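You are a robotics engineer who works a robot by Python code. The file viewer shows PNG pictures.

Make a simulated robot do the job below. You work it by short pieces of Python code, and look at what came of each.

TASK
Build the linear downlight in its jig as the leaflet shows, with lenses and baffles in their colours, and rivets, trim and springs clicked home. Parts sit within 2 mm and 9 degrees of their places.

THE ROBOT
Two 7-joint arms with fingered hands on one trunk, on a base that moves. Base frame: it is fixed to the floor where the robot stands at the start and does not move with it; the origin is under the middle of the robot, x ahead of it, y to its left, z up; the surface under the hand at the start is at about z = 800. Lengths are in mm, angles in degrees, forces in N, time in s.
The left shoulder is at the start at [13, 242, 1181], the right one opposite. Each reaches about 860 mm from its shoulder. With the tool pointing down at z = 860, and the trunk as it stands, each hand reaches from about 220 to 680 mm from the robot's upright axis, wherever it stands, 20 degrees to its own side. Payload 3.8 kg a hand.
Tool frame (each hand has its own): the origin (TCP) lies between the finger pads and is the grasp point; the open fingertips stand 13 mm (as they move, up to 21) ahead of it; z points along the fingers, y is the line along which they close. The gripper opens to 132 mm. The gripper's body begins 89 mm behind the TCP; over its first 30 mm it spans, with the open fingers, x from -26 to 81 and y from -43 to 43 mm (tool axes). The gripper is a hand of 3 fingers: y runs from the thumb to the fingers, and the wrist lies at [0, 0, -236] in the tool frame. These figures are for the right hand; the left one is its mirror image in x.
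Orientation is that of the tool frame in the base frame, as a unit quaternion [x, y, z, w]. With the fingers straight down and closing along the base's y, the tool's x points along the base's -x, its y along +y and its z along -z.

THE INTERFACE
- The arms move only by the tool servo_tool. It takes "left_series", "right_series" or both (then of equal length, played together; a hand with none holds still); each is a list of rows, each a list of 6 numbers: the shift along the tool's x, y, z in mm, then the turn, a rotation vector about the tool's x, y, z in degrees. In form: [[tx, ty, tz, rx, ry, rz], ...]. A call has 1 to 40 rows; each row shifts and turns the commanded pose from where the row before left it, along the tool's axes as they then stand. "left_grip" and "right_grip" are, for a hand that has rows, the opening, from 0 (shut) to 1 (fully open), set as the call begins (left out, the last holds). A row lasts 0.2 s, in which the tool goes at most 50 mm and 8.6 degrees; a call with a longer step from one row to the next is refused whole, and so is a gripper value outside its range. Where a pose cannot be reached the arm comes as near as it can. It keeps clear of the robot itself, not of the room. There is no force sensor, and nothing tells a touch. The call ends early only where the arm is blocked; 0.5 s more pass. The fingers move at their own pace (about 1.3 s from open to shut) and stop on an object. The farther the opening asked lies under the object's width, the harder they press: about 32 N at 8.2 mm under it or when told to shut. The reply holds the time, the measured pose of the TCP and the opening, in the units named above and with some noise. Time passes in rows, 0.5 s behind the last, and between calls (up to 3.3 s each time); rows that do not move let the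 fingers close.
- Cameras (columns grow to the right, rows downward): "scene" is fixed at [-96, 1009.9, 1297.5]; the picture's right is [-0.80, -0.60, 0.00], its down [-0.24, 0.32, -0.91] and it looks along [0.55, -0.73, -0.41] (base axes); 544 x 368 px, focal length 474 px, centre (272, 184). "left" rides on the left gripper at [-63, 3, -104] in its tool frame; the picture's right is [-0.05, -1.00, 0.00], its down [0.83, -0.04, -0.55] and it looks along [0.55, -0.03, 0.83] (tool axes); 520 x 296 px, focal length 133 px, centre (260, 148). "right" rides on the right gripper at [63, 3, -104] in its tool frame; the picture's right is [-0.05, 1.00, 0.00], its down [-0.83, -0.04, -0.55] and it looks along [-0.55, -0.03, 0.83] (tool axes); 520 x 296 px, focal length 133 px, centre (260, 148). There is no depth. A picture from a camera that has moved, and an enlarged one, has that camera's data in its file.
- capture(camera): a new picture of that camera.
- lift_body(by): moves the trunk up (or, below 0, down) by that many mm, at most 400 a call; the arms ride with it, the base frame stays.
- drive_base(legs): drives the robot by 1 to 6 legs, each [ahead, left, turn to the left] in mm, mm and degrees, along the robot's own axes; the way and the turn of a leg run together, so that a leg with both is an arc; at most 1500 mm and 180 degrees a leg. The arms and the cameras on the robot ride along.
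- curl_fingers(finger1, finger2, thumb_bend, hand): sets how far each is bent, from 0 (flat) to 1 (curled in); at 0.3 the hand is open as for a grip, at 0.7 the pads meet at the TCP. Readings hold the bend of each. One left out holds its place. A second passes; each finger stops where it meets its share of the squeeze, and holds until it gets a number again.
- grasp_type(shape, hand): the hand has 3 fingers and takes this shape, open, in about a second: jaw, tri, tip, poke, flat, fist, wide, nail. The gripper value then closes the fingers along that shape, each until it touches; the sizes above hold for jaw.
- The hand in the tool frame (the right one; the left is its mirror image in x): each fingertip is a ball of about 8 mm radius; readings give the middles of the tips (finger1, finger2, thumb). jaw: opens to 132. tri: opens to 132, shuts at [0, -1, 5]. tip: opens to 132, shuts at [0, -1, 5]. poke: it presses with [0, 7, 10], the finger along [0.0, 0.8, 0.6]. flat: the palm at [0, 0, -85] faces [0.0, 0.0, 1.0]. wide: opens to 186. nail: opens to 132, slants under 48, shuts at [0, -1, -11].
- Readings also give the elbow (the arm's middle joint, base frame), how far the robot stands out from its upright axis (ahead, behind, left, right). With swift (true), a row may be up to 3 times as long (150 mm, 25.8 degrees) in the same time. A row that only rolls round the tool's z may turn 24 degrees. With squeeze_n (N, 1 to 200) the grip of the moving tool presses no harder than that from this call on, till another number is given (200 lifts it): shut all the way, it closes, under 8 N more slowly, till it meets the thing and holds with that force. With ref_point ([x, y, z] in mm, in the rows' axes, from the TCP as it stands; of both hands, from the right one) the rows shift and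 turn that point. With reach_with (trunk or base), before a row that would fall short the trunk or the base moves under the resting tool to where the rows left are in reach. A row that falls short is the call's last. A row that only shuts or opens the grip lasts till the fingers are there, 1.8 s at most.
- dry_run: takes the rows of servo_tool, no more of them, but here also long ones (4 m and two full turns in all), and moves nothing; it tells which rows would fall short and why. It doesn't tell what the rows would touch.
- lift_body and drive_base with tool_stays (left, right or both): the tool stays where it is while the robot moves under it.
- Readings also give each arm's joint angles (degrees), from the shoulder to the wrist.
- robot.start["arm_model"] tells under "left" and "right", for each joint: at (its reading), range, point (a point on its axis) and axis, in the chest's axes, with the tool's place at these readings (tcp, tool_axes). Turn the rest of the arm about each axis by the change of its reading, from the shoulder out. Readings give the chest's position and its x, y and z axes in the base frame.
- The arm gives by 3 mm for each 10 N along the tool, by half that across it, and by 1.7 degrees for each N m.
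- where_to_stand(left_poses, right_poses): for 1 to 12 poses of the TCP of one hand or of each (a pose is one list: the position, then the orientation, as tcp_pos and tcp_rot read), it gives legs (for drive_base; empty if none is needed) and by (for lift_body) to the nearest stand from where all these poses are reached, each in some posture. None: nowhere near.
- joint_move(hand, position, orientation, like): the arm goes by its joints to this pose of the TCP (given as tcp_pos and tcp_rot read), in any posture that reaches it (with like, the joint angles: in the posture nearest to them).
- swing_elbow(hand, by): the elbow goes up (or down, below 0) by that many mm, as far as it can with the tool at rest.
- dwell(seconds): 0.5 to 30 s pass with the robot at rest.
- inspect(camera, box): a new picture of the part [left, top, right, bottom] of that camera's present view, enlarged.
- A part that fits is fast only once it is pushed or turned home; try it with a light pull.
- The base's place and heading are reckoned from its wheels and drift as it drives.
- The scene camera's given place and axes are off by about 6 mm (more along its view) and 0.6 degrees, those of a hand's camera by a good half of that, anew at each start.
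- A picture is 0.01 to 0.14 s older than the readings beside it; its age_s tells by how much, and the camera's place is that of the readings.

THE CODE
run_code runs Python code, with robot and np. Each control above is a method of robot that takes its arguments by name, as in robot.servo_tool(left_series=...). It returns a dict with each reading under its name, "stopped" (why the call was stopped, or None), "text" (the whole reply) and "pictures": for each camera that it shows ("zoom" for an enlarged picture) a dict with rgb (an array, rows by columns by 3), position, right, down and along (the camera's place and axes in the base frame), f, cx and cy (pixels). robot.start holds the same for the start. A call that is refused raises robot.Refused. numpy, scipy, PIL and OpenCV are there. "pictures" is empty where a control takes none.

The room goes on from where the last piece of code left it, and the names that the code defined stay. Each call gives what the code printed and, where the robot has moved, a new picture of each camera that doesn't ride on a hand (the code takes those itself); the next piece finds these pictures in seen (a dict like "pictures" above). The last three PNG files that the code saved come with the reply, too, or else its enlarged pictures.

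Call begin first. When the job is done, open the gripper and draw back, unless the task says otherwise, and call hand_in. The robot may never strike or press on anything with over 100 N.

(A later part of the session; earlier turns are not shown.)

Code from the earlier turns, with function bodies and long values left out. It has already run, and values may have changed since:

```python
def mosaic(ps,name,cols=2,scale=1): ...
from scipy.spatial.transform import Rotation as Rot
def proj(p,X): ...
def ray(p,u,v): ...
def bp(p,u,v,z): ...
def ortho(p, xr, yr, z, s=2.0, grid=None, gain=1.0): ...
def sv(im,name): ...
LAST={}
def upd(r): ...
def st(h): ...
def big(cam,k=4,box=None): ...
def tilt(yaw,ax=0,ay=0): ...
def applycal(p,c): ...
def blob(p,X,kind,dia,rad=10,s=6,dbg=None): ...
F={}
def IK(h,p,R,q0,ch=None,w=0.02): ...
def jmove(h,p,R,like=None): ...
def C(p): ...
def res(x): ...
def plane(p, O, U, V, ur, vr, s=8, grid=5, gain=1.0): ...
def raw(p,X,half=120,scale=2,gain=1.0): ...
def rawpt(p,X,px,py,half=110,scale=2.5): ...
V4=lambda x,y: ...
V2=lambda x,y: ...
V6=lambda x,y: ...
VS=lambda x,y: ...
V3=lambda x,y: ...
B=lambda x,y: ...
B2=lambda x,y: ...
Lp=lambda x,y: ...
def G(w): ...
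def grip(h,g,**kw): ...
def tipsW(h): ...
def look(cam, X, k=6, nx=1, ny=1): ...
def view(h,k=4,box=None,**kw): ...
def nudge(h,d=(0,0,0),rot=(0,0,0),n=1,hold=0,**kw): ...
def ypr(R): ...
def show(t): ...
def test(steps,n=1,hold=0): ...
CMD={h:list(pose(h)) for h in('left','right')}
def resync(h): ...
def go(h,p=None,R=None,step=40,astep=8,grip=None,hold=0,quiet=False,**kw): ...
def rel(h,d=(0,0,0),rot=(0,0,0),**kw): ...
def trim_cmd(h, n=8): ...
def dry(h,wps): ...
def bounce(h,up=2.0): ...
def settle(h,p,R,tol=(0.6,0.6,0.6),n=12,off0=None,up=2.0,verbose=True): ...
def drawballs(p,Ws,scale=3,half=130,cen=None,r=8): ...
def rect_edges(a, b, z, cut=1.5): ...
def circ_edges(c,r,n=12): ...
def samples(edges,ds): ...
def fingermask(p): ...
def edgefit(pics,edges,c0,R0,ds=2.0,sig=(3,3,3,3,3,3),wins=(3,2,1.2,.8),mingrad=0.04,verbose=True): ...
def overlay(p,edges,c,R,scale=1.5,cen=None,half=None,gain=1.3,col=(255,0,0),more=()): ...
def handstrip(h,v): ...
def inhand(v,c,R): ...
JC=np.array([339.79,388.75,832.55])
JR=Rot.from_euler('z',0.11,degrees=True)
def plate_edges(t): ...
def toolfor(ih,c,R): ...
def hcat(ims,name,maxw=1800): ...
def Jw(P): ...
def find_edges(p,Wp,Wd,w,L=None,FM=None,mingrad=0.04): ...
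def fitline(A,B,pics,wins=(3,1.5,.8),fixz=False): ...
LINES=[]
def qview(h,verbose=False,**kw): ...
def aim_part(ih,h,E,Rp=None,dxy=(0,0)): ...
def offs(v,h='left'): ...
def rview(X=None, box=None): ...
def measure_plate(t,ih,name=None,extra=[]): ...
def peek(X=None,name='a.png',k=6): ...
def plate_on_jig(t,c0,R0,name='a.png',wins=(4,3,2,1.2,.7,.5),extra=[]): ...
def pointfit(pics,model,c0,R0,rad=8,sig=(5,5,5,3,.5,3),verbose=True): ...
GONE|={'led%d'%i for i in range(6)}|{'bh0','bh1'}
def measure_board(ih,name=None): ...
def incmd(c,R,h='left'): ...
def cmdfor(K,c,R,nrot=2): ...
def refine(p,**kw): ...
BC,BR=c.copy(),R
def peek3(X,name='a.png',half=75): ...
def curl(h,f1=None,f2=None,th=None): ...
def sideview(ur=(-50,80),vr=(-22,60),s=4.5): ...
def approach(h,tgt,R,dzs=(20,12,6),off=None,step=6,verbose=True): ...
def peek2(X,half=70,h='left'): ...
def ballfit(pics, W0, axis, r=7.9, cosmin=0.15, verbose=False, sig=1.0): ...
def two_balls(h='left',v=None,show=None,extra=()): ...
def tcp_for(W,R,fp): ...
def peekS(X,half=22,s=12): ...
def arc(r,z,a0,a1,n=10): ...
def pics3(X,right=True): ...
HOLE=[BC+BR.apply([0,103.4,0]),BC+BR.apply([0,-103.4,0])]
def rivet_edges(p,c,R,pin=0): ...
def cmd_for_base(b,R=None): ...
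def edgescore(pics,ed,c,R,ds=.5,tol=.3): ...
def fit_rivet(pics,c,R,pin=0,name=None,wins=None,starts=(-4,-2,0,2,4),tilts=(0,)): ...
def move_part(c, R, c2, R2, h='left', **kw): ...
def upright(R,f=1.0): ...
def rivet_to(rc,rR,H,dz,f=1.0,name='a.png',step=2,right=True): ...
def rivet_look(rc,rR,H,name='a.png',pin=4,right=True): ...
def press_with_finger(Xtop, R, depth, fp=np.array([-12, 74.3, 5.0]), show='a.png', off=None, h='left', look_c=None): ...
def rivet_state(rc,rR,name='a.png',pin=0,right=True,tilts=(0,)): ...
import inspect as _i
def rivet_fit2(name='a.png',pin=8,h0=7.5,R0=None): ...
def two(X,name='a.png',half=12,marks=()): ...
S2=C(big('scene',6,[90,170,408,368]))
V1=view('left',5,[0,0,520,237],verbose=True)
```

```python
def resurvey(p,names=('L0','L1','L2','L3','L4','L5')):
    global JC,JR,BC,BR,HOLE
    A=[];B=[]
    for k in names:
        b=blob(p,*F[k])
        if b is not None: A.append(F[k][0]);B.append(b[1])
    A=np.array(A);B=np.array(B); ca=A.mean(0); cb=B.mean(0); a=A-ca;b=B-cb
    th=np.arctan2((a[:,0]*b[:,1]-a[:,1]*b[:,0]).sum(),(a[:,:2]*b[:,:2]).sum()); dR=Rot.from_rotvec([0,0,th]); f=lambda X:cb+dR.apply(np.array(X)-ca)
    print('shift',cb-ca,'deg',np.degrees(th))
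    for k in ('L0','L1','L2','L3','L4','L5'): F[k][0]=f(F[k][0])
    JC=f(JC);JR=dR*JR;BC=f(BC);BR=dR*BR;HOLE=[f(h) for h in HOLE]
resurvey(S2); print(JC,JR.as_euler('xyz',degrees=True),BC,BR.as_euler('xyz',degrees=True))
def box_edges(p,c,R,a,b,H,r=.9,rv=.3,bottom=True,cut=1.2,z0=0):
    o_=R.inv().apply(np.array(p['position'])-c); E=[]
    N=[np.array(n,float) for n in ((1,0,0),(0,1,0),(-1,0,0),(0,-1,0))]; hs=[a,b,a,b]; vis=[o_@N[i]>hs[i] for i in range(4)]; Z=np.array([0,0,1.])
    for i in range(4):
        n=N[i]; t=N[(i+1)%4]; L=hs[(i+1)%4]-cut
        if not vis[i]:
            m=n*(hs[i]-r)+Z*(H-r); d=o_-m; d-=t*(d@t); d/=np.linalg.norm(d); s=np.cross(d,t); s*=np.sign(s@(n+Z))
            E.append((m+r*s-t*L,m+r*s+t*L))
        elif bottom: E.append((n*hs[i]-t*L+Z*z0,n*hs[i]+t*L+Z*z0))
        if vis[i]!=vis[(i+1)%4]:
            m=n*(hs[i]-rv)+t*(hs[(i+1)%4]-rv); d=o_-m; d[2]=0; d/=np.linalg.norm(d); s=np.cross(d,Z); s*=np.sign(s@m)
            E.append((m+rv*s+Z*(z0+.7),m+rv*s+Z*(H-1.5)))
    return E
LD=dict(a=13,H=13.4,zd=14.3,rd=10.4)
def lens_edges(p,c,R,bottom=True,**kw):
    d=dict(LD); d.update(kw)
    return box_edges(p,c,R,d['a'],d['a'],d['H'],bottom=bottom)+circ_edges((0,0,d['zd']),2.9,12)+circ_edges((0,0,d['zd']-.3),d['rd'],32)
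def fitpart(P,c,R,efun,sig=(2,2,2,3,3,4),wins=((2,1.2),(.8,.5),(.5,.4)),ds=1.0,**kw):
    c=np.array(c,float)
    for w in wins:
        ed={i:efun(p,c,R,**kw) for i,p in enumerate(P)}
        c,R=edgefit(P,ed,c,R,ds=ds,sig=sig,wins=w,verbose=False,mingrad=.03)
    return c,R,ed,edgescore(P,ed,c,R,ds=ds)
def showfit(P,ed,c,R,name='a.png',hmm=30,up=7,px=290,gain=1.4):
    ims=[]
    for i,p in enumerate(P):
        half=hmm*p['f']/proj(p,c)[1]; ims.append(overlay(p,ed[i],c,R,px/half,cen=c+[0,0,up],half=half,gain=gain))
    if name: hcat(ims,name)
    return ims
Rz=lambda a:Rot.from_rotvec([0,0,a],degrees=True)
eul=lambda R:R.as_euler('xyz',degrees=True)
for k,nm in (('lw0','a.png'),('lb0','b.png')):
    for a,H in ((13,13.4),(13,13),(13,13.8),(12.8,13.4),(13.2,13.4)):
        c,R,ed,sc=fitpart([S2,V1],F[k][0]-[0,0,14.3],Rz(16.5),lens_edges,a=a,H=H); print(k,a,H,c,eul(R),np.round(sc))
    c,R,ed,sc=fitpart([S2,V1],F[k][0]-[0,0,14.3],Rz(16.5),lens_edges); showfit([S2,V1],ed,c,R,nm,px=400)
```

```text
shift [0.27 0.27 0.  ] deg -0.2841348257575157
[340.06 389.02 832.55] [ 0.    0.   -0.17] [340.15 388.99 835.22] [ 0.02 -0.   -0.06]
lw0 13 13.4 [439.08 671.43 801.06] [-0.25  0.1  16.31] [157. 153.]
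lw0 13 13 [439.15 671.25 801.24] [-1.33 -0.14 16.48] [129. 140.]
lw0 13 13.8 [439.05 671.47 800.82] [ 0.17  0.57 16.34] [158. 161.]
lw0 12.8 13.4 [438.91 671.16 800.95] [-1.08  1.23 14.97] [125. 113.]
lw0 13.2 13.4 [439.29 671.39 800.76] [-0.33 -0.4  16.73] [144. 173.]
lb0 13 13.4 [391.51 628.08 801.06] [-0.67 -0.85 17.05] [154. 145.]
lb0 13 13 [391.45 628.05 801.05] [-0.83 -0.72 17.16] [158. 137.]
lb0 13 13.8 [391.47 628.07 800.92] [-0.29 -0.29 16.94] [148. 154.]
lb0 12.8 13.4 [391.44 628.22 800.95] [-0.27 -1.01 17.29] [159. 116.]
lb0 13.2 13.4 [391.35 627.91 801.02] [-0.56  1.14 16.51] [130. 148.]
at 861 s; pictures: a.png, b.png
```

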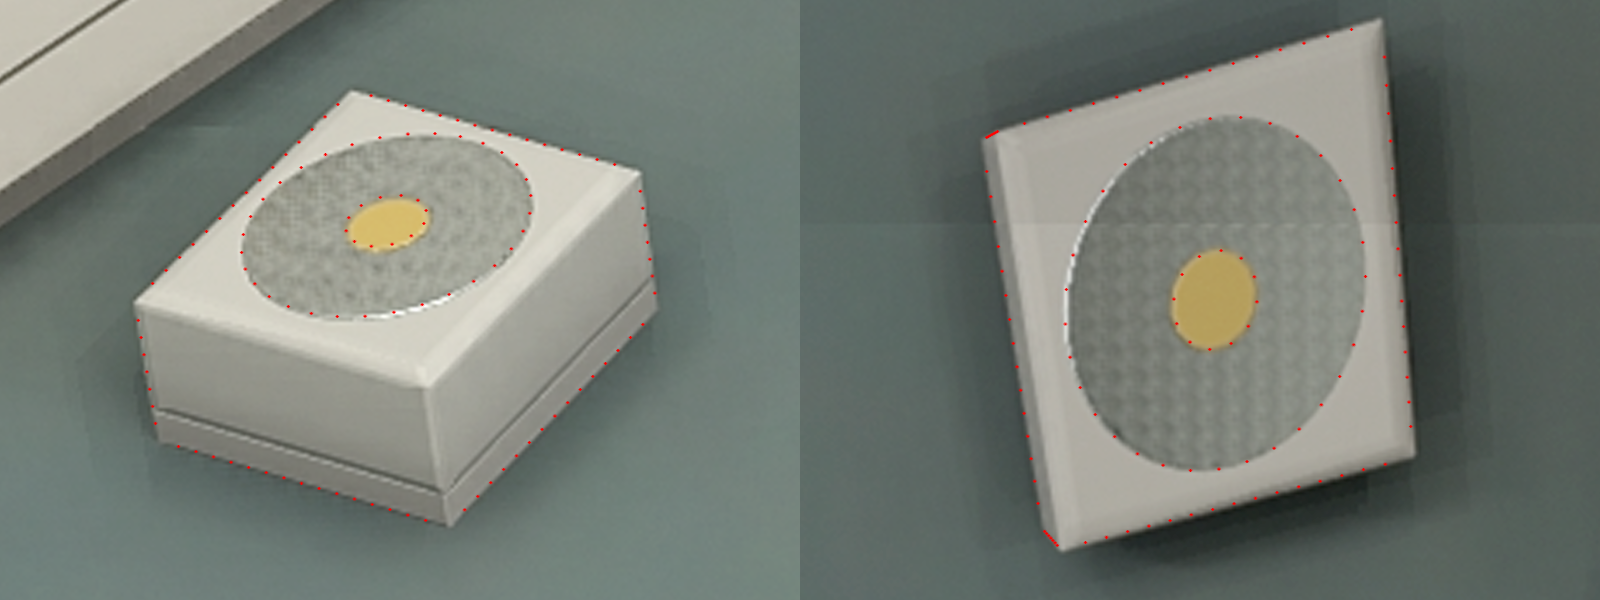

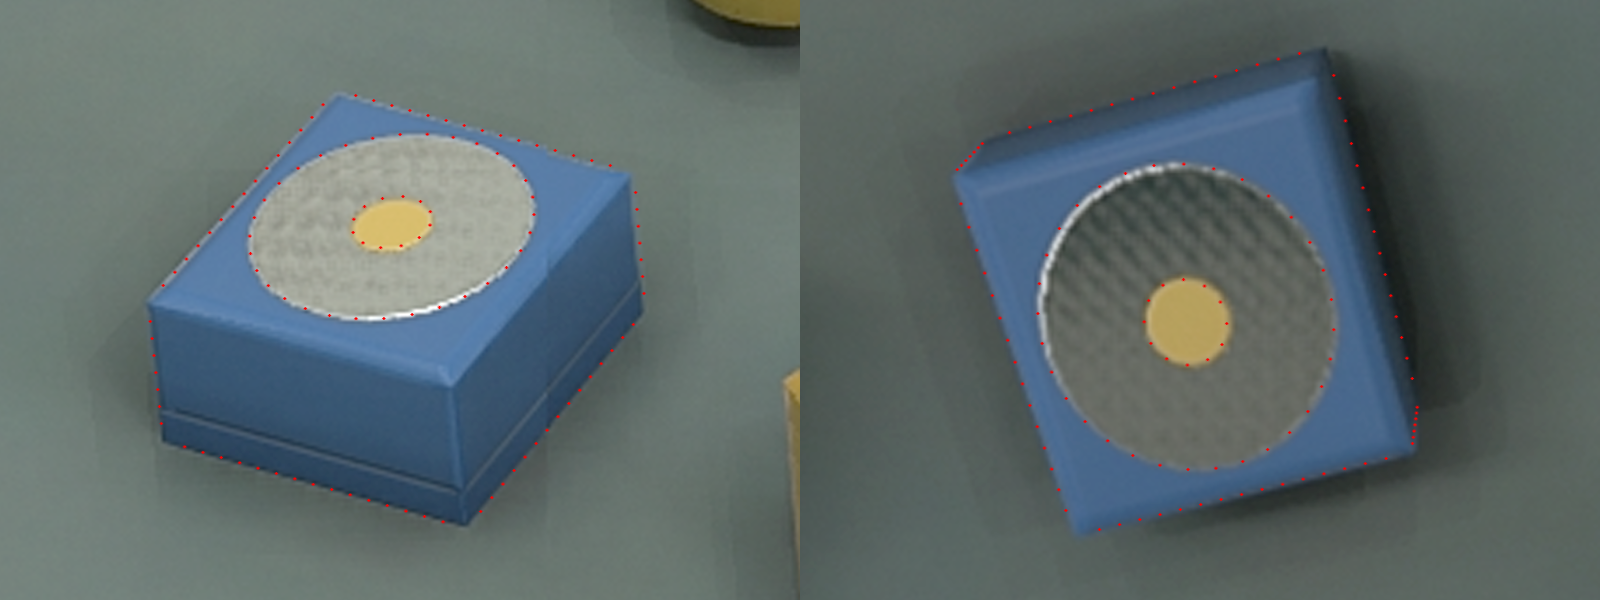

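```python
LD.update(H=13.7,zd=14.1)
A=bp(S2,76,873,803); B=bp(S2,1000,257,803); print(A,B)
t=(B-A)/np.linalg.norm(B-A); p0=seen['scene']; p0['cam']='scene'; p0=C(p0)
o_,d_=ray(p0,13,140); s_=((A-o_)@t)/(d_@t); TL=o_+s_*d_; print('top left',TL,'lean',np.degrees(np.arctan2(np.linalg.norm((TL-A)[:2]),TL[2]-A[2])))
LEAF=(A,np.cross(t,(TL-A)/np.linalg.norm(TL-A))); print(LEAF)
Rg=tilt(106.4)
print(dry('left',[((425,671.5,870),Rg),((439,671.5,816),Rg)]))
go('left',(420,671.5,880),Rg,step=20,grip=G(36),hold=6)
a=C(big('scene',4,[60,130,220,330])); sv(a['rgb'],'a.png'); print(LAST['left_fingertips'])
```

```text
[479.45 696.84 803.  ] [509.81 278.79 803.  ]
top left [ 628.17  707.64 1064.96] lean 29.648545857096956
(array([479.45, 696.84, 803.  ]), array([-0.87, -0.06,  0.49]))
every row is in reach
[[-12.5, 20.0, 3.8], [11.5, 19.7, 3.6], [-0.4, -22.0, 2.1]]
at 863 s; pictures: scene, a.png
```

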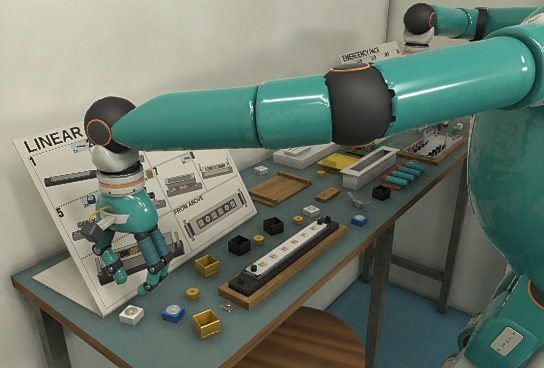

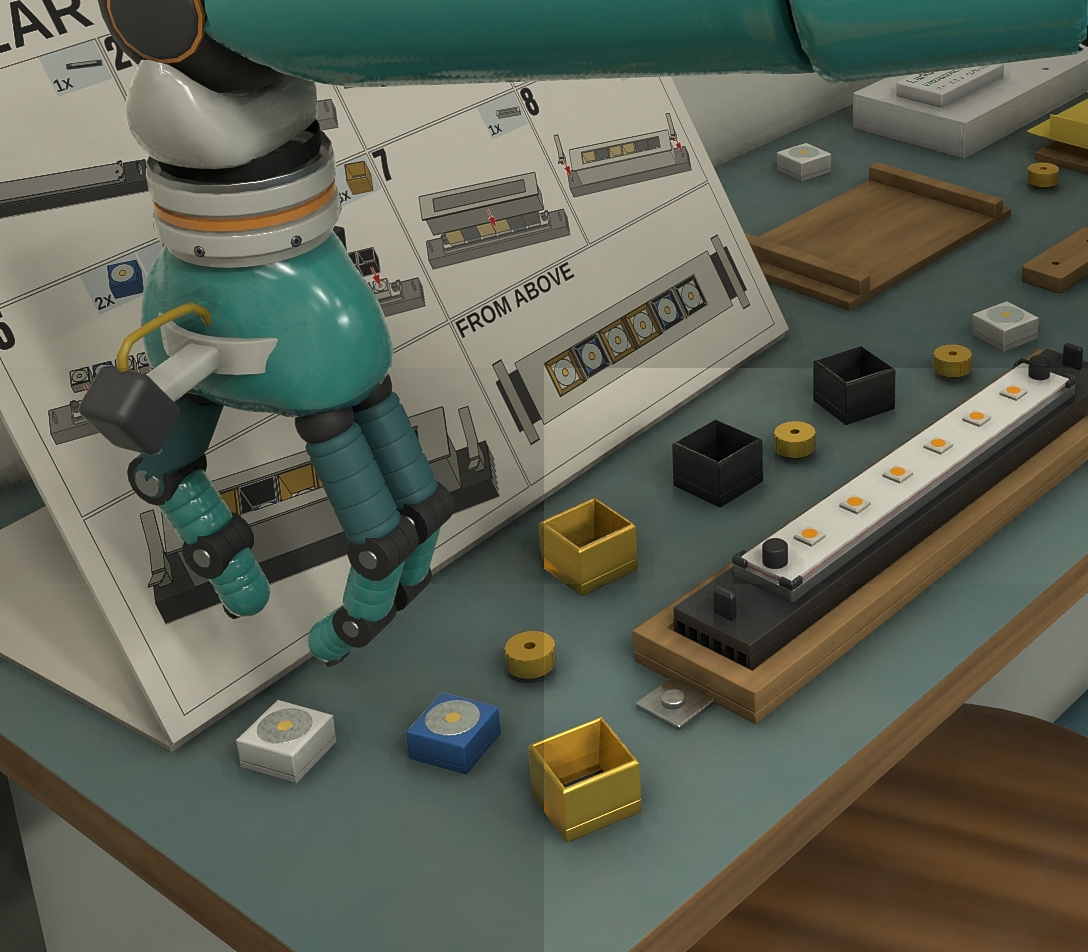

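```python
r=upd(robot.dwell(seconds=.5)); print(r['left_finger_gap'],r['left_fingertips'],r['left_bend'])
T,Rt=CMD['left']; a=C(big('scene',6,[75,190,205,313]))
im=plane(a,T,Rt.apply([0,1,0]),Rt.apply([0,0,-1]),(-100,100),(-25,120),6,10,1.3); sv(im,'a.png')
```

```text
36.7 [[-12.1, 26.4, 4.9], [11.8, 25.8, 4.9], [-0.2, -26.7, 4.5]] [0.59, 0.59, 0.59]
at 864 s; pictures: scene, a.png
```

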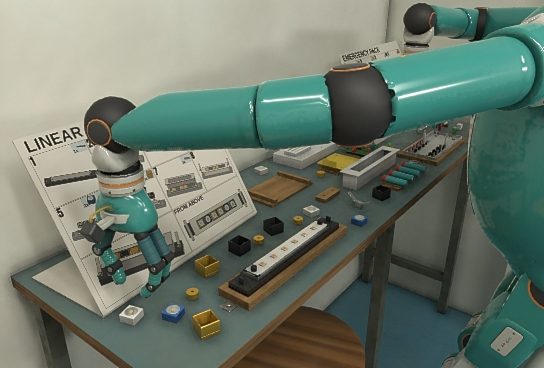

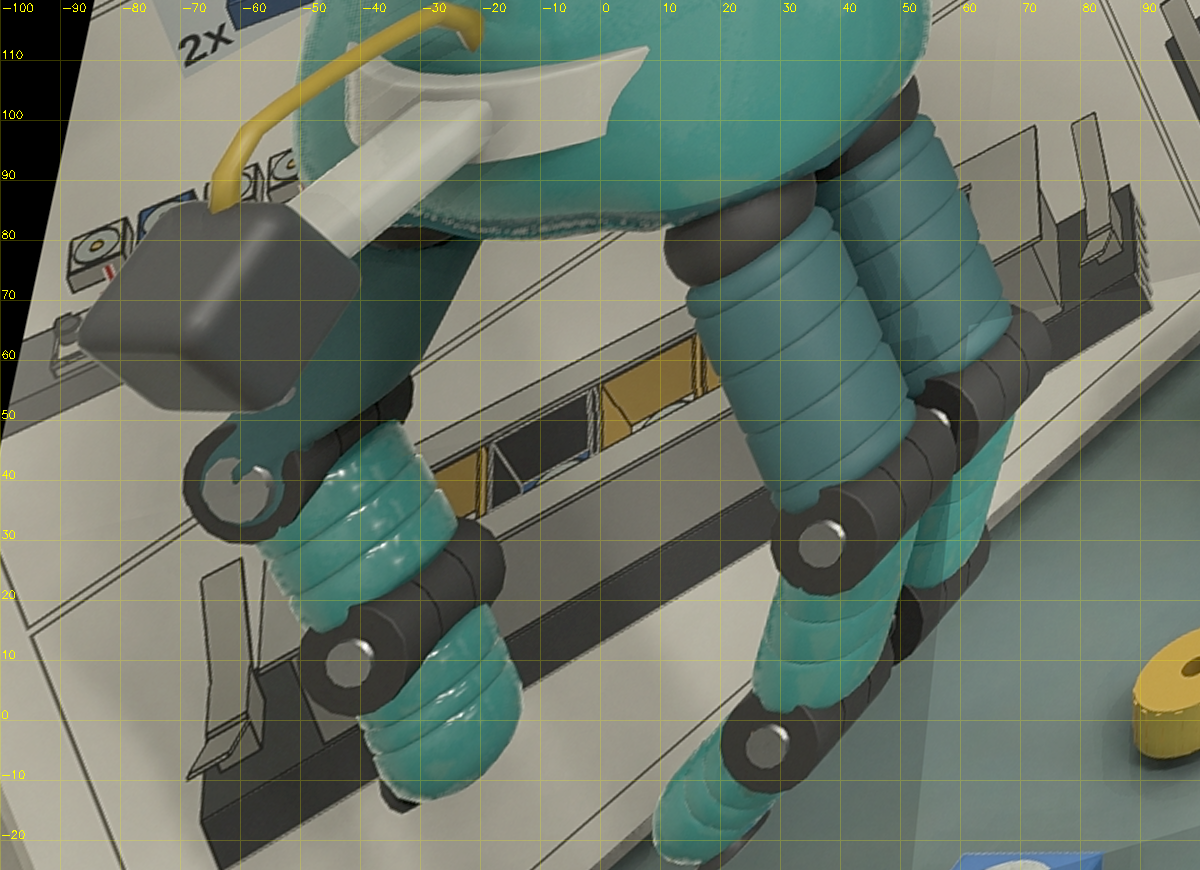

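```python
c,R,ed,sc=fitpart([S2,V1],F['lw0'][0]-[0,0,14.1],Rz(16.4),lens_edges,sig=(2,2,.3,.1,.1,4)); print(c,eul(R))
lc,lR=c,R
Rg=tilt(90+eul(R)[2]); tgt=np.array([c[0],c[1],816.7])
go('left',tgt+[-4,0,45],Rg,step=10,quiet=True)
o6=approach('left',tgt,Rg,dzs=(28,20,14))
go('left',tgt-o6[:3],Rot.from_rotvec(-o6[3:],degrees=True)*Rg,step=3,hold=3,quiet=True)
v=qview('left'); print(v['tcpm'][0]-tgt)
hcat(peek2(c+[0,0,10],110),'a.png')
```

```text
[439.08 671.46 800.93] [ 0.08  0.3  16.34]
 off [-2.12 -0.36  2.94  0.31  0.01  0.07] 2
go: off by [-1.59 -0.72  3.14] [ 0.17 -0.17  0.15]
 off [-2.85 -0.7   2.53  0.16 -0.29  0.1 ] 2
 off [-3.13 -0.8   1.79  0.1  -0.46  0.1 ] 2
[0.43 0.21 0.4 ]
at 871 s; pictures: scene, a.png
```

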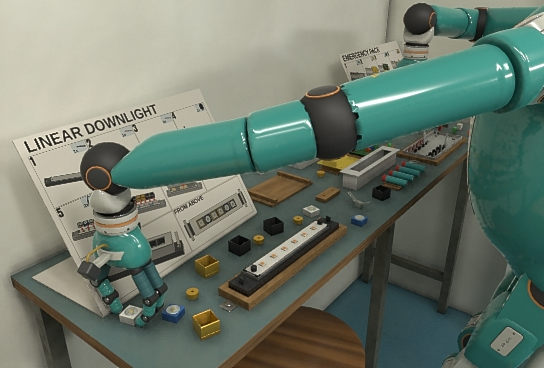

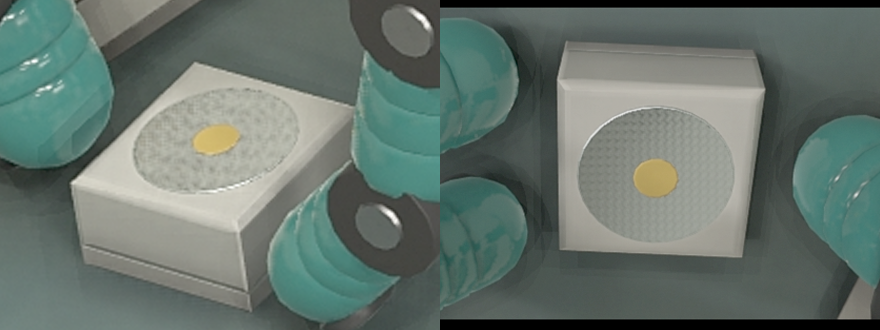

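```python
def measure(c,R,efun,h='left',name='a.png',hmm=30,up=7,obs=None,starts=((0,0,0),),**kw):
    v=view(h,3,[0,0,520,197],verbose=False,sig=(1.2,.12))
    P=[look('scene',c+[0,0,up],nx=1,ny=1),applycal(look(h,c+[0,0,up],k=4),v['dc'])]
    if obs: vr=view(obs,3,[0,0,520,296],verbose=False); P.append(applycal(look(obs,c+[0,0,up]),vr['dc']))
    best=None
    for s in starts:
        f=fitpart(P,c+np.array(s,float),R,efun,**kw)
        if best is None or sum(f[3])>sum(best[3]): best=f
    c,R,ed,sc=best; ims=showfit(P,ed,c,R,name,hmm=hmm,up=up)
    ih=inhand(v,c,R); print('part',c,eul(R),'sc',np.round(sc),'in hand',ih[0],eul(ih[1]*tilt(90)),'off',offs(v,h),v['nlm'])
    return c,R,v,ims
lc,lR,v,_=measure(lc,lR,lens_edges,name=None)
GONE.add('lw0')
r=grip('left',0,squeeze_n=12); r=rel('left',hold=3,quiet=True); print(r['left_finger_gap'],r['left_fingertips'])
r=rel('left',[0,0,8],step=2,hold=2,quiet=True); print(r['left_finger_gap'])
lc,lR,v,_=measure(lc+[1,0,8],lR,lens_edges,starts=((0,0,0),(1.5,0,0),(-1.5,0,0)))
```

```text
part [439.13 671.5  800.93] [ 0.44  0.02 16.73] sc [132. 166.] in hand [ 0.09  0.35 16.22] [ 0.23 -0.5  -0.35] off [-2.27 -0.36  2.87  0.06 -0.02  0.14] 1
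22.8 [[-12.1, 19.5, 4.9], [11.8, 19.0, 5.7], [-0.2, -19.0, 3.6]]
22.8
part [439.72 671.83 808.76] [ 0.66 -0.9  17.06] sc [107. 120.] in hand [-0.37 -0.2  15.  ] [ 1.29 -0.74 -0.62] off [-2.05 -0.61  1.48 -0.    0.1   0.21] 0
at 875 s; pictures: scene, a.png
```

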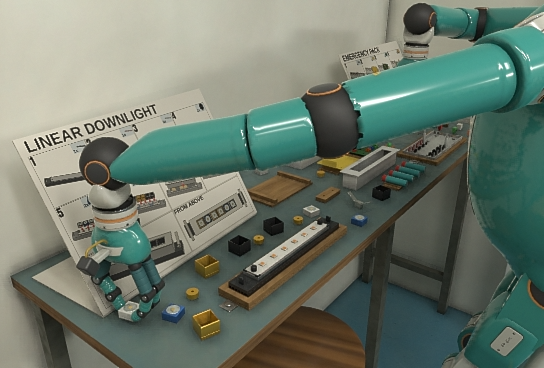

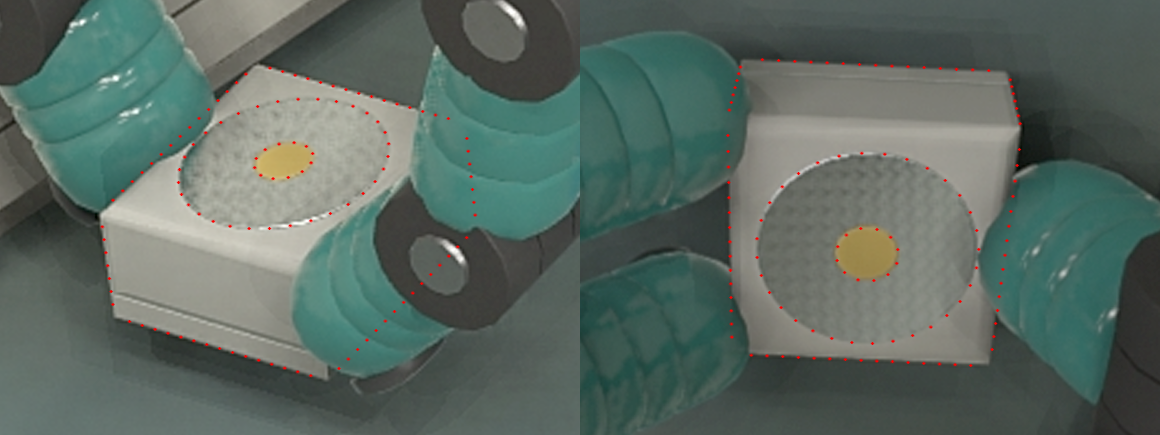

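```python
LEDP=[np.r_[F['L%d'%i][0][:2],835.25] for i in range(6)]
def carry(c,R,c2,R2,zc,h='left',step=20):
    c1=np.r_[c[:2],zc]; move_part(c,R,c1,R,h=h,step=8,quiet=True)
    c3=np.r_[c2[:2],zc]; move_part(c1,R,c3,R2,h=h,step=step,astep=5,quiet=True)
    move_part(c3,R2,c2,R2,h=h,step=6,hold=3,quiet=True)
rel('left',[-6,0,20],step=5,quiet=True); lc=lc+[-6,0,20]
carry(lc,lR,LEDP[0]+[0,0,16],BR,868)
go('right',(340,150,900),tilt(90),step=40,hold=2,quiet=True)
GONE.add('L0')
lc,lR,v,_=measure(LEDP[0]+[0,0,16],BR,lens_edges,obs='right',starts=((0,0,0),(1.5,0,0),(-1.5,0,0),(0,1.5,0),(0,-1.5,0)))
print(lc-LEDP[0])
```

```text
part [341.6  467.85 850.85] [-0.48  0.4  -0.48] sc [ 81. 118. 102.] in hand [ 0.26 -0.42 16.07] [ 0.7  -0.08 -0.18] off [-0.99 -0.5   2.18  0.2  -0.09  0.21] 2
[ 1.36 -1.14 15.6 ]
at 885 s; pictures: scene, a.png
```

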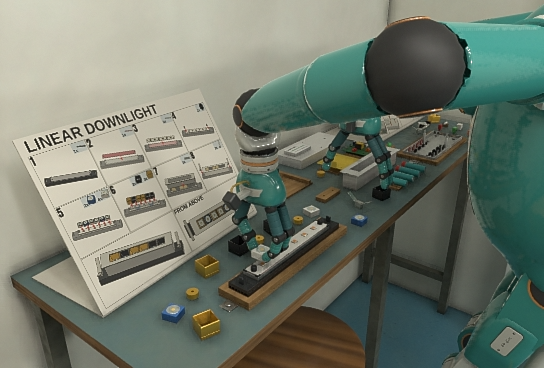

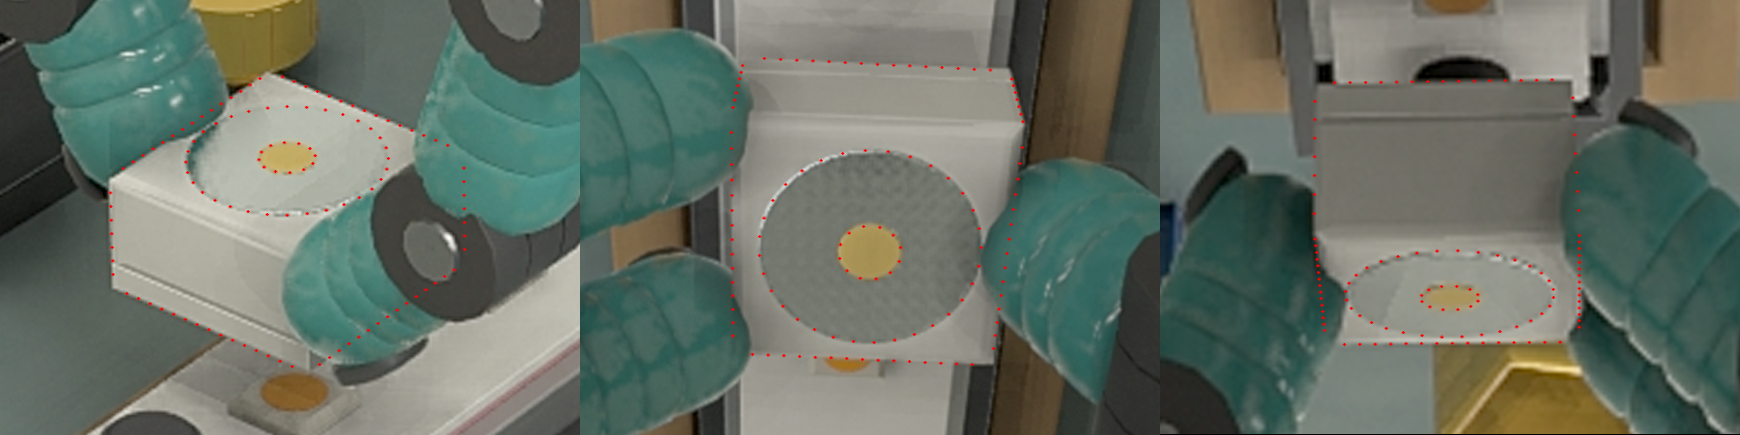

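```python
def blend(R,R2,f): return Rot.from_rotvec((R2*R.inv()).as_rotvec()*f)*R
def step_to(c,R,c2,R2,efun,f=.7,h='left',**kw):
    R3=blend(R,R2,f); move_part(c,R,c2,R3,h=h,step=2.5,astep=2,hold=3,quiet=True)
    return measure(np.array(c2),R3,efun,h=h,**kw)
lc,lR,v,_=step_to(lc,lR,LEDP[0]+[0,0,4],BR,lens_edges,obs='right'); print(lc-LEDP[0])
move_part(lc,lR,LEDP[0]+[0,0,3.5],lR,step=1,hold=1,quiet=True)
rel('left',[0,0,-3.8],step=1,hold=3,quiet=True)
lc,lR,v,_=measure(LEDP[0],lR,lens_edges,obs='right',name='b.png'); print(lc-LEDP[0])
```

```text
part [340.3  469.04 838.3 ] [ 0.14  0.07 -0.31] sc [ 72. 123.  81.] in hand [ 0.24 -0.45 16.04] [ 0.61 -0.41 -0.34] off [-1.   -0.47  1.2   0.14 -0.23 -0.07] 2
[0.06 0.05 3.05]
part [340.47 468.55 835.48] [ 1.12  0.61 -0.6 ] sc [ 79. 116. 103.] in hand [-0.01 -0.45 15.84] [ 0.09 -1.4  -0.05] off [-0.78 -1.16  1.53  0.13 -0.21 -0.07] 2
[ 0.23 -0.44  0.23]
at 891 s; pictures: scene, a.png, b.png
```

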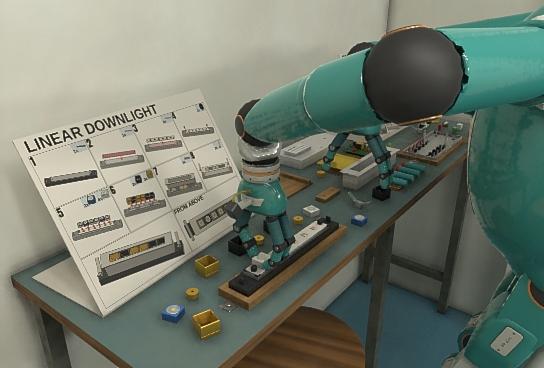

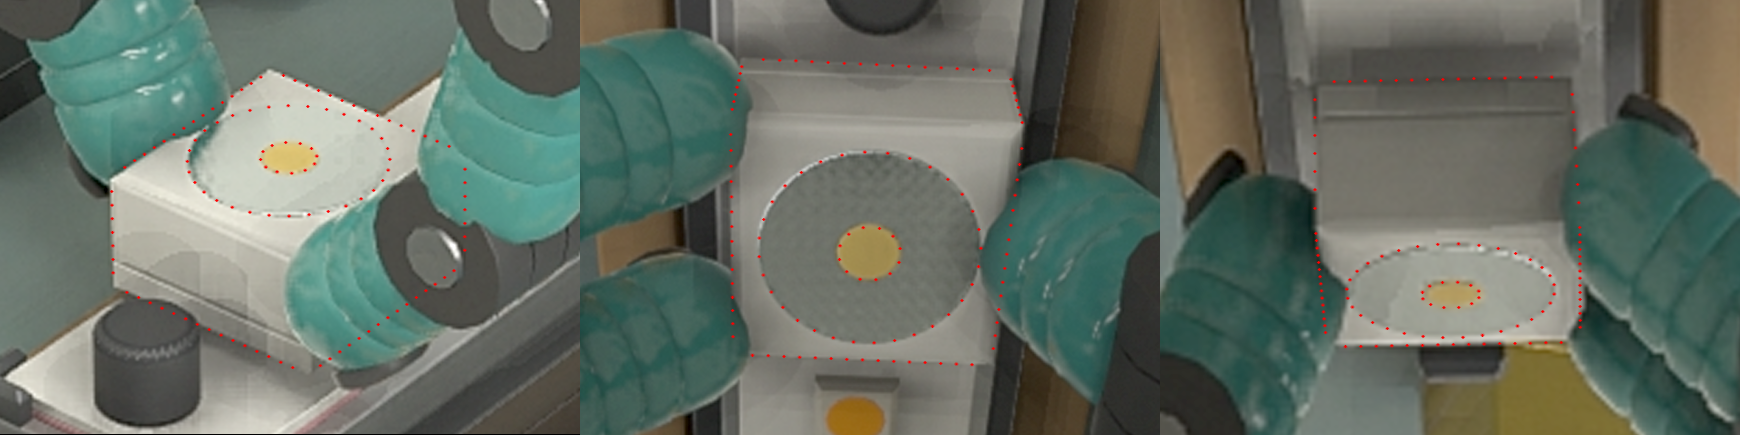

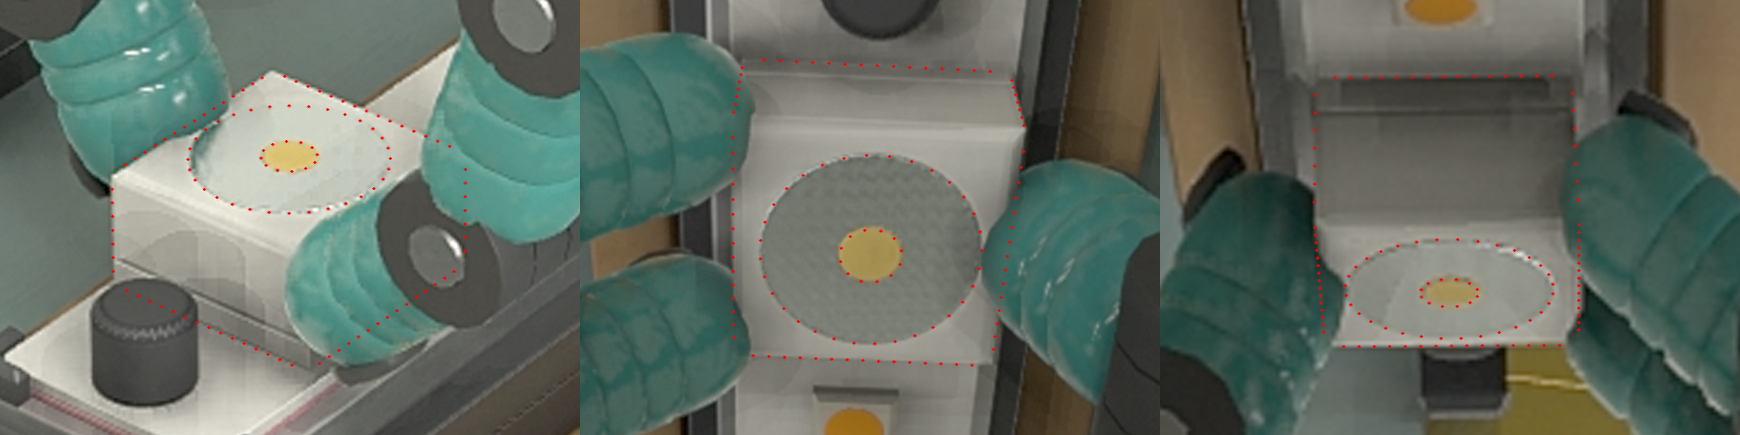

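```python
rel('left',[-.15,.35,-.5],step=1,hold=2,quiet=True)
grip('left',G(36)); rel('left',hold=3,quiet=True)
rel('left',[0,0,25],step=4,hold=1,quiet=True)
lc,lR,v,_=measure(LEDP[0],BR,lens_edges,obs='right',name='b.png'); print(lc-LEDP[0])
F['P0']=[lc+lR.apply([0,0,14.1]),'orange',6]
```

```text
part [340.54 468.48 835.21] [0.38 0.23 0.18] sc [106. 134. 114.] in hand [ 1.19 -0.93 41.29] [ 0.44 -0.62 -0.85] off [-0.74 -0.27  2.2   0.16 -0.24 -0.08] 3
[ 0.3  -0.51 -0.04]
at 896 s; pictures: scene, b.png
```

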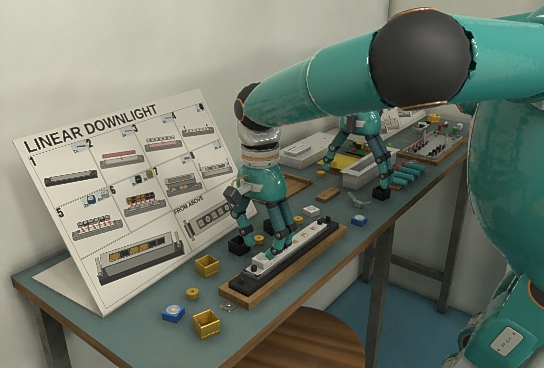

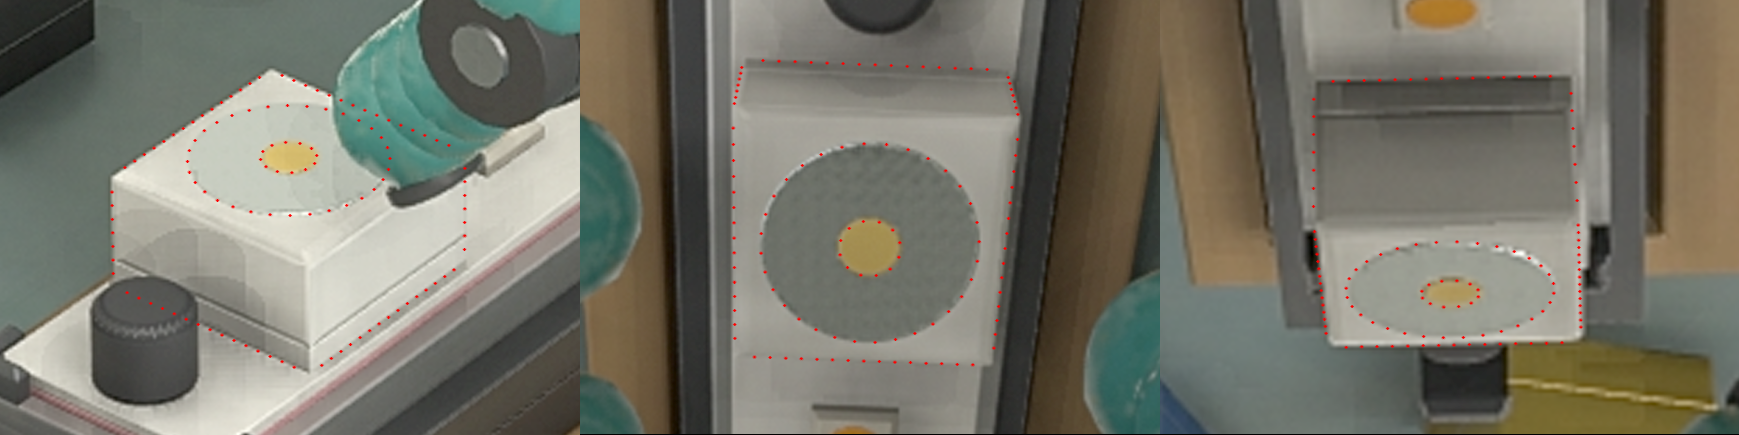

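```python
def pick(c,R,efun,yaw,zT,gap,sq,h='left',lm=None,zc=880,dzs=(26,16),name='a.png',up=7,hmm=30,lift=8,wmin=20,wmax=32):
    Rg=tilt(yaw); tgt=np.array([c[0],c[1],zT])
    go(h,np.r_[CMD[h][0][:2],max(zc,CMD[h][0][2])],step=15,quiet=True)
    r=go(h,np.r_[c[:2],zc],Rg,step=30,astep=8,grip=G(gap),hold=5,quiet=True)
    assert not r['stopped'] and abs(r[h+'_finger_gap']-gap)<3,r['text']
    o6=approach(h,tgt,Rg,dzs=dzs,verbose=False)
    c,R,v,i0=measure(c,R,efun,h=h,name=None,up=up,hmm=hmm,sig=(2,2,.3,.1,.1,4))
    o6=(o6+offs(v,h))/2; tgt=np.array([c[0],c[1],zT]); dy=(eul(R)[2]-yaw+45)%90-45; Rg=tilt(yaw+dy)
    r=go(h,tgt-o6[:3],Rot.from_rotvec(-o6[3:],degrees=True)*Rg,step=3,hold=3,quiet=True); assert not r['stopped']
    c,R,v,i1=measure(c,R,efun,h=h,name=None,up=up,hmm=hmm,sig=(2,2,.3,.1,.1,4))
    e=np.r_[c[:2],zT]-v['tcpm'][0]
    if np.abs(e).max()>.5: print('trim',e); rel(h,np.clip(e,-2,2)*[1,1,.7],step=1,hold=2,quiet=True)
    if lm: GONE.add(lm)
    grip(h,0,squeeze_n=sq); rel(h,hold=3,quiet=True); r=rel(h,[0,0,lift],step=2,hold=2,quiet=True); print('gap',r[h+'_finger_gap'])
    c,R,v,i2=measure(c+[0,0,lift]+Rg.apply([0,-.7,0]),R,efun,h=h,name=None,up=up,hmm=hmm,starts=((0,0,0),(1.5,0,0),(-1.5,0,0),(0,0,-2)))
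    if name: mosaic(i1+i2,name,cols=2)
    assert wmin<r[h+'_finger_gap']<wmax
    return c,R
def setdown(c,R,c2,R2,gap,h='left',zc=None,rise=30):
    c2=np.array(c2,float)
    if zc is None: move_part(c,R,c2+[0,0,6],R2,h=h,step=8,astep=4,hold=1,quiet=True)
    else: carry(c,R,c2+[0,0,6],R2,zc,h=h)
    rel(h,[0,0,-6.5],step=1.5,hold=3,quiet=True); grip(h,G(gap)); rel(h,hold=3,quiet=True); rel(h,[0,0,rise],step=5,quiet=True)
c,R,ed,sc=fitpart([S2,V1],F['lb0'][0]-[0,0,14.1],Rz(17),lens_edges,sig=(2,2,.3,.1,.1,4)); print(c,eul(R))
print(dry('left',[((391,628,880),tilt(17)),((391,628,816),tilt(17)),((415,655,816),tilt(0))]))
lc,lR=pick(c,R,lens_edges,17,816.7,36,12,lm='lb0')
```

```text
[391.45 628.1  800.95] [-0.1  -0.17 16.91]
every row is in reach
go: off by [-2.35  1.1   3.  ] [0.21 0.15 0.02]
part [391.61 628.08 800.93] [-0.01 -0.33 16.86] sc [103. 172.] in hand [-0.07  1.11 29.95] [  0.21   0.15 -89.76] off [-2.54 -1.88  1.9   0.36 -0.11  0.23] 2
part [391.61 628.11 800.92] [-0.06 -0.48 16.72] sc [112. 169.] in hand [ 0.41 -0.12 16.69] [  0.45   0.24 -89.73] off [-2.26 -1.39  3.26  0.49 -0.08  0.33] 1
trim [-0.37 -0.18 -0.91]
gap 21.0
part [393.67 629.23 809.08] [-1.78 -2.28 17.33] sc [ 33. 125.] in hand [-0.94 -0.3  15.06] [  2.46   1.55 -90.52] off [-1.17 -0.18  2.42  0.05  0.01  0.08] 0
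at 910 s; pictures: scene, a.png
```

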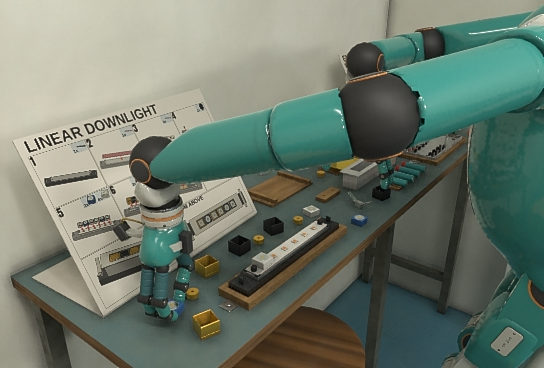

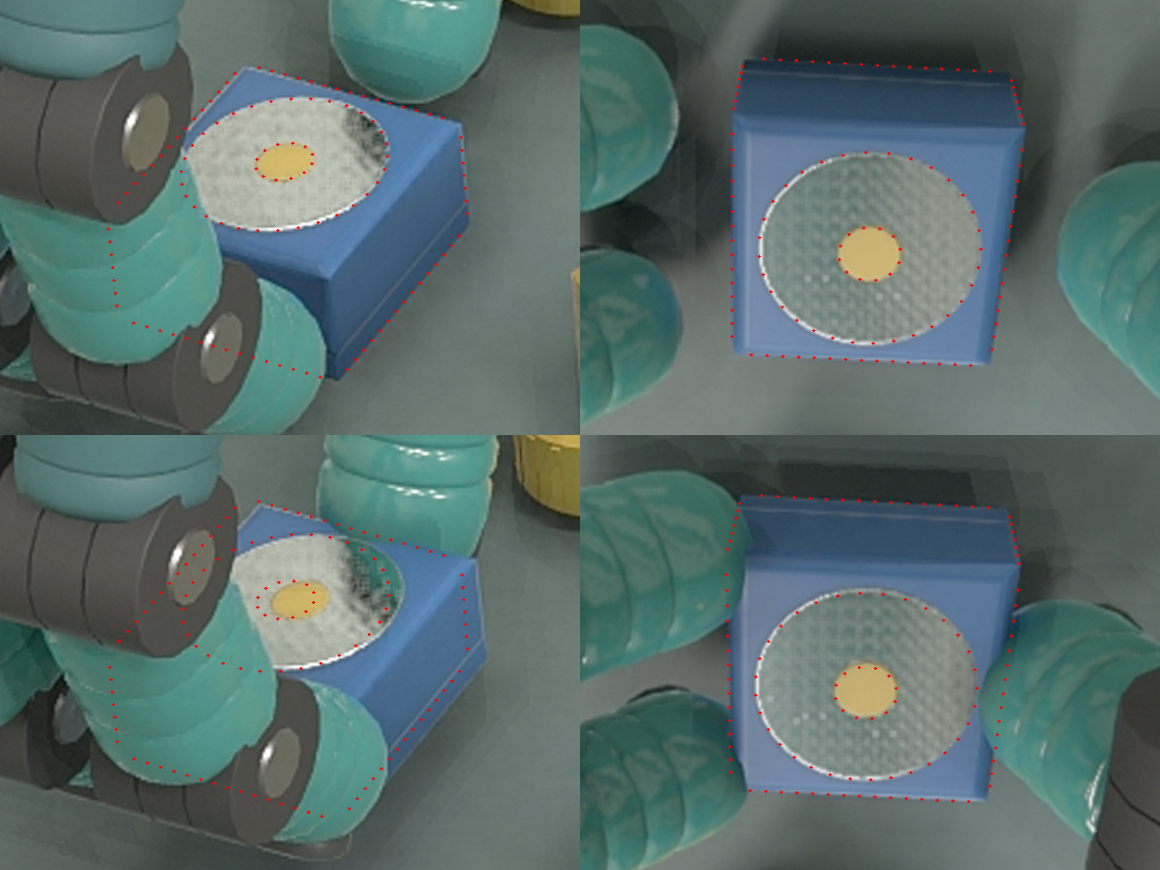

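```python
lc=np.array([391.8,627.6,808.6]); lR=Rz(16.8)
setdown(lc,lR,(413,660,800.9),Rz(0),36)
c,R,v,_=measure(np.array([413,660,800.9]),Rz(0),lens_edges,name=None,sig=(2,2,.3,.1,.1,4),starts=((0,0,0),(1.5,0,0),(-1.5,0,0),(0,1.5,0),(0,-1.5,0)))
def dotlm(name,c):
    a=look('scene',c+[0,0,14.1]); b=blob(a,c+[0,0,14.1],'orange',6); 
    if b is not None: F[name]=[b[1],'orange',6]; GONE.discard(name); print(name,b[1])
dotlm('lb0',np.r_[c[:2],800.9])
lc,lR=pick(c,R,lens_edges,90+eul(R)[2],816.7,36,12,lm='lb0')
def hover(c,R,tgt,Rt,efun,zc,dz,h='left',obs='right',**kw):
    carry(c,R,tgt+[0,0,dz],Rt,zc,h=h)
    c,R,v,_=measure(tgt+[0,0,dz],Rt,efun,h=h,obs=obs,starts=((0,0,0),(1.5,0,0),(-1.5,0,0),(0,1.5,0),(0,-1.5,0)),**kw); print('err',c-tgt); return c,R
GONE.add('L1')
lc,lR=hover(lc,lR,LEDP[1],BR,lens_edges,868,18,name='b.png')
```

```text
part [413.78 659.77 801.06] [-0.35 -0.33  0.57] sc [128. 151.] in hand [-0.23 -0.56 45.66] [  0.38   0.2  -90.69] off [-1.95 -0.75  3.2   0.11 -0.14  0.02] 1
lb0 [413.63 659.71 815.  ]
go: off by [-2.05 -2.17  2.88] [0.36 0.06 0.42]
part [413.84 659.52 800.91] [-0.53 -0.24  0.17] sc [121. 173.] in hand [-0.01 -0.91 32.62] [0.33 0.69 0.58] off [-2.68 -1.87  3.41  0.36  0.15  0.35] 2
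part [413.77 659.56 800.99] [-0.59 -0.23  0.26] sc [100. 177.] in hand [-0.28  0.47 14.63] [ 0.21  0.55 -0.46] off [-2.07 -2.02  2.1   0.27  0.11 -0.08] 1
trim [-0.46  0.27  1.07]
gap 21.5
part [413.77 660.58 810.34] [-0.75 -0.24  0.75] sc [ 31. 133.] in hand [ 0.47  0.48 14.6 ] [ 0.25  0.68 -0.86] off [-1.58 -0.53  2.67  0.25  0.14  0.03] 0
part [340.99 435.46 852.98] [-0.35  3.95  2.12] sc [11. 15. 41.] in hand [ 1.03 -0.45 13.95] [-3.72  1.07 -2.72] off [-1.72 -1.5   1.76  0.27  0.14  0.37] 3
err [ 0.79 -1.53 17.73]
at 940 s; pictures: scene, a.png, b.png
```

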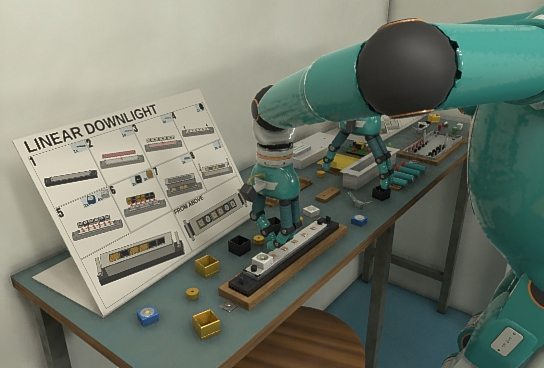

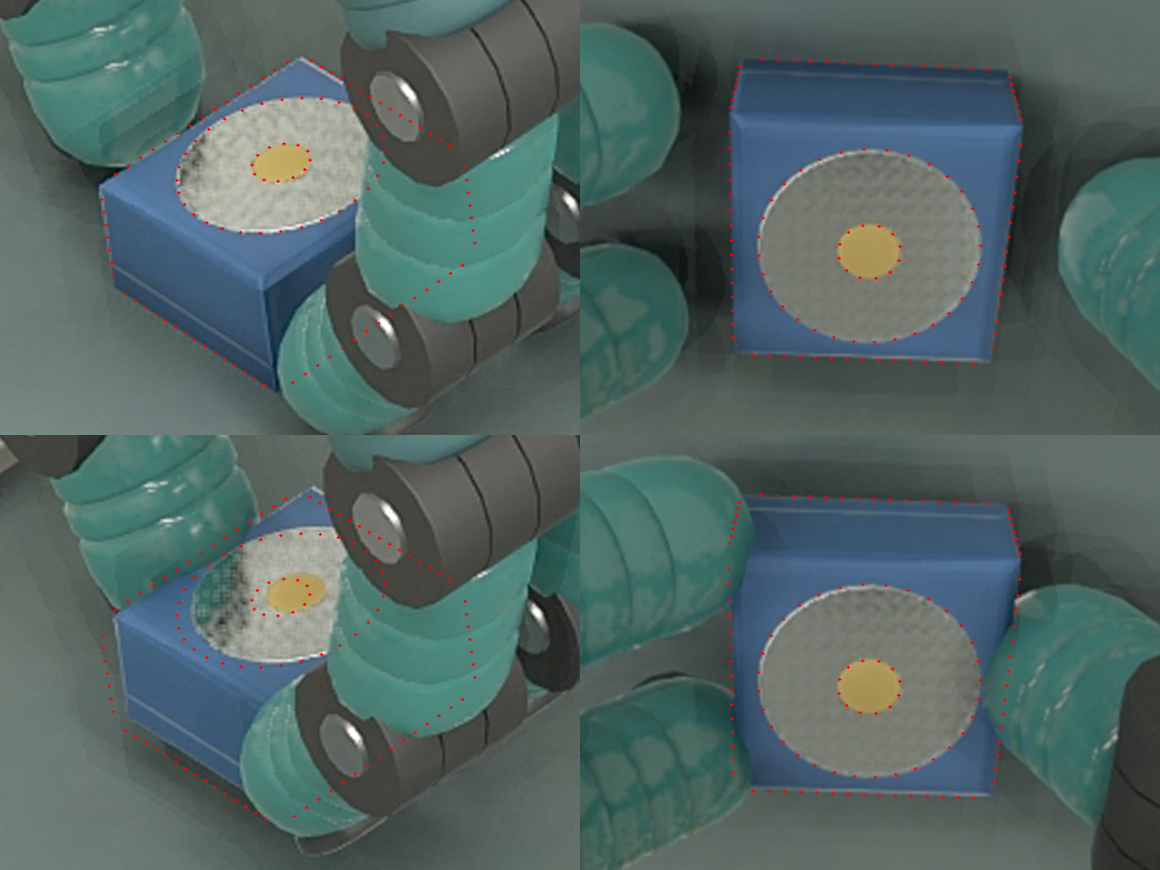

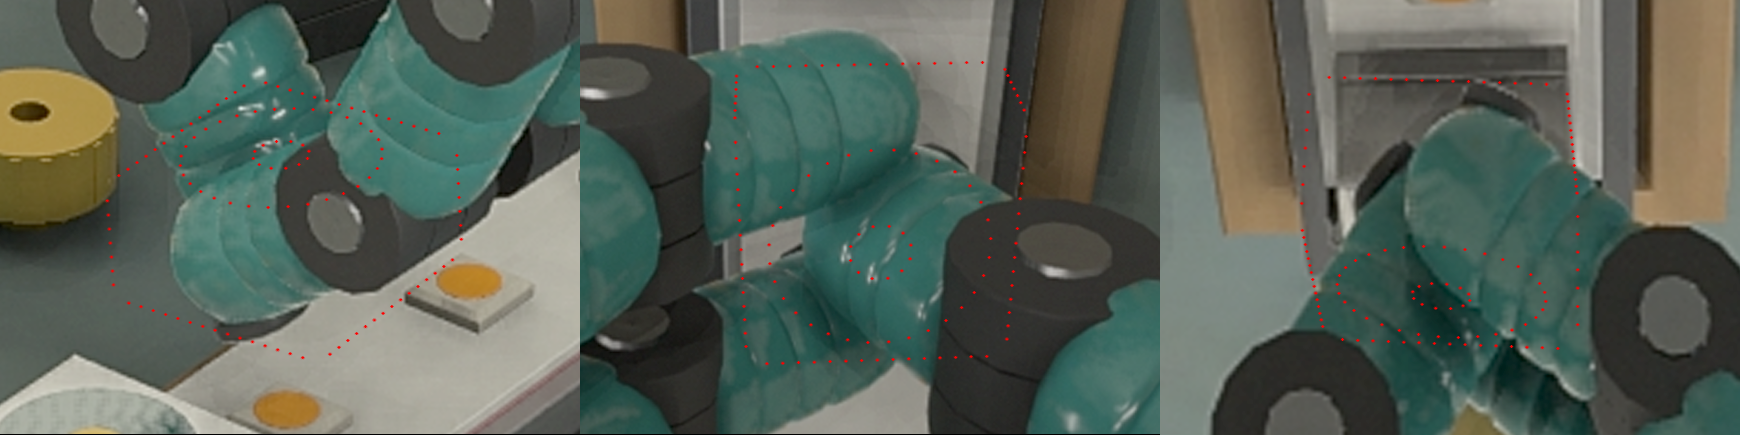

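```python
GONE.discard('L1')
rel('left',[0,0,25],step=10,grip=G(36),hold=3,quiet=True)
a=look('scene',(413,660,808),nx=2,ny=2)
b=blob(a,(413,660,815),'orange',6,rad=25); print(b)
best=max((fitpart([a],b[1]-[0,0,14.1],Rz(y),lens_edges,sig=(2,2,.1,.1,.1,6)) for y in range(-45,45,8)),key=lambda f:sum(f[3]))
c,R,ed,sc=best; print(c,eul(R),sc); showfit([a],ed,c,R,'a.png',hmm=70,px=500)
print(LAST['text'])
```

```text
(array([539.59, 406.68]), array([418.16, 657.23, 815.  ]), np.float64(6.35252863158273))
[418.   657.21 800.97] [ -0.09   0.11 -18.12] [165.07272194531913]
Traceback (most recent call last):
  File "code126", line 7, in <module>
    print(LAST['text'])
          ~~~~^^^^^^^^
KeyError: 'text'
at 941 s; pictures: scene, a.png
```

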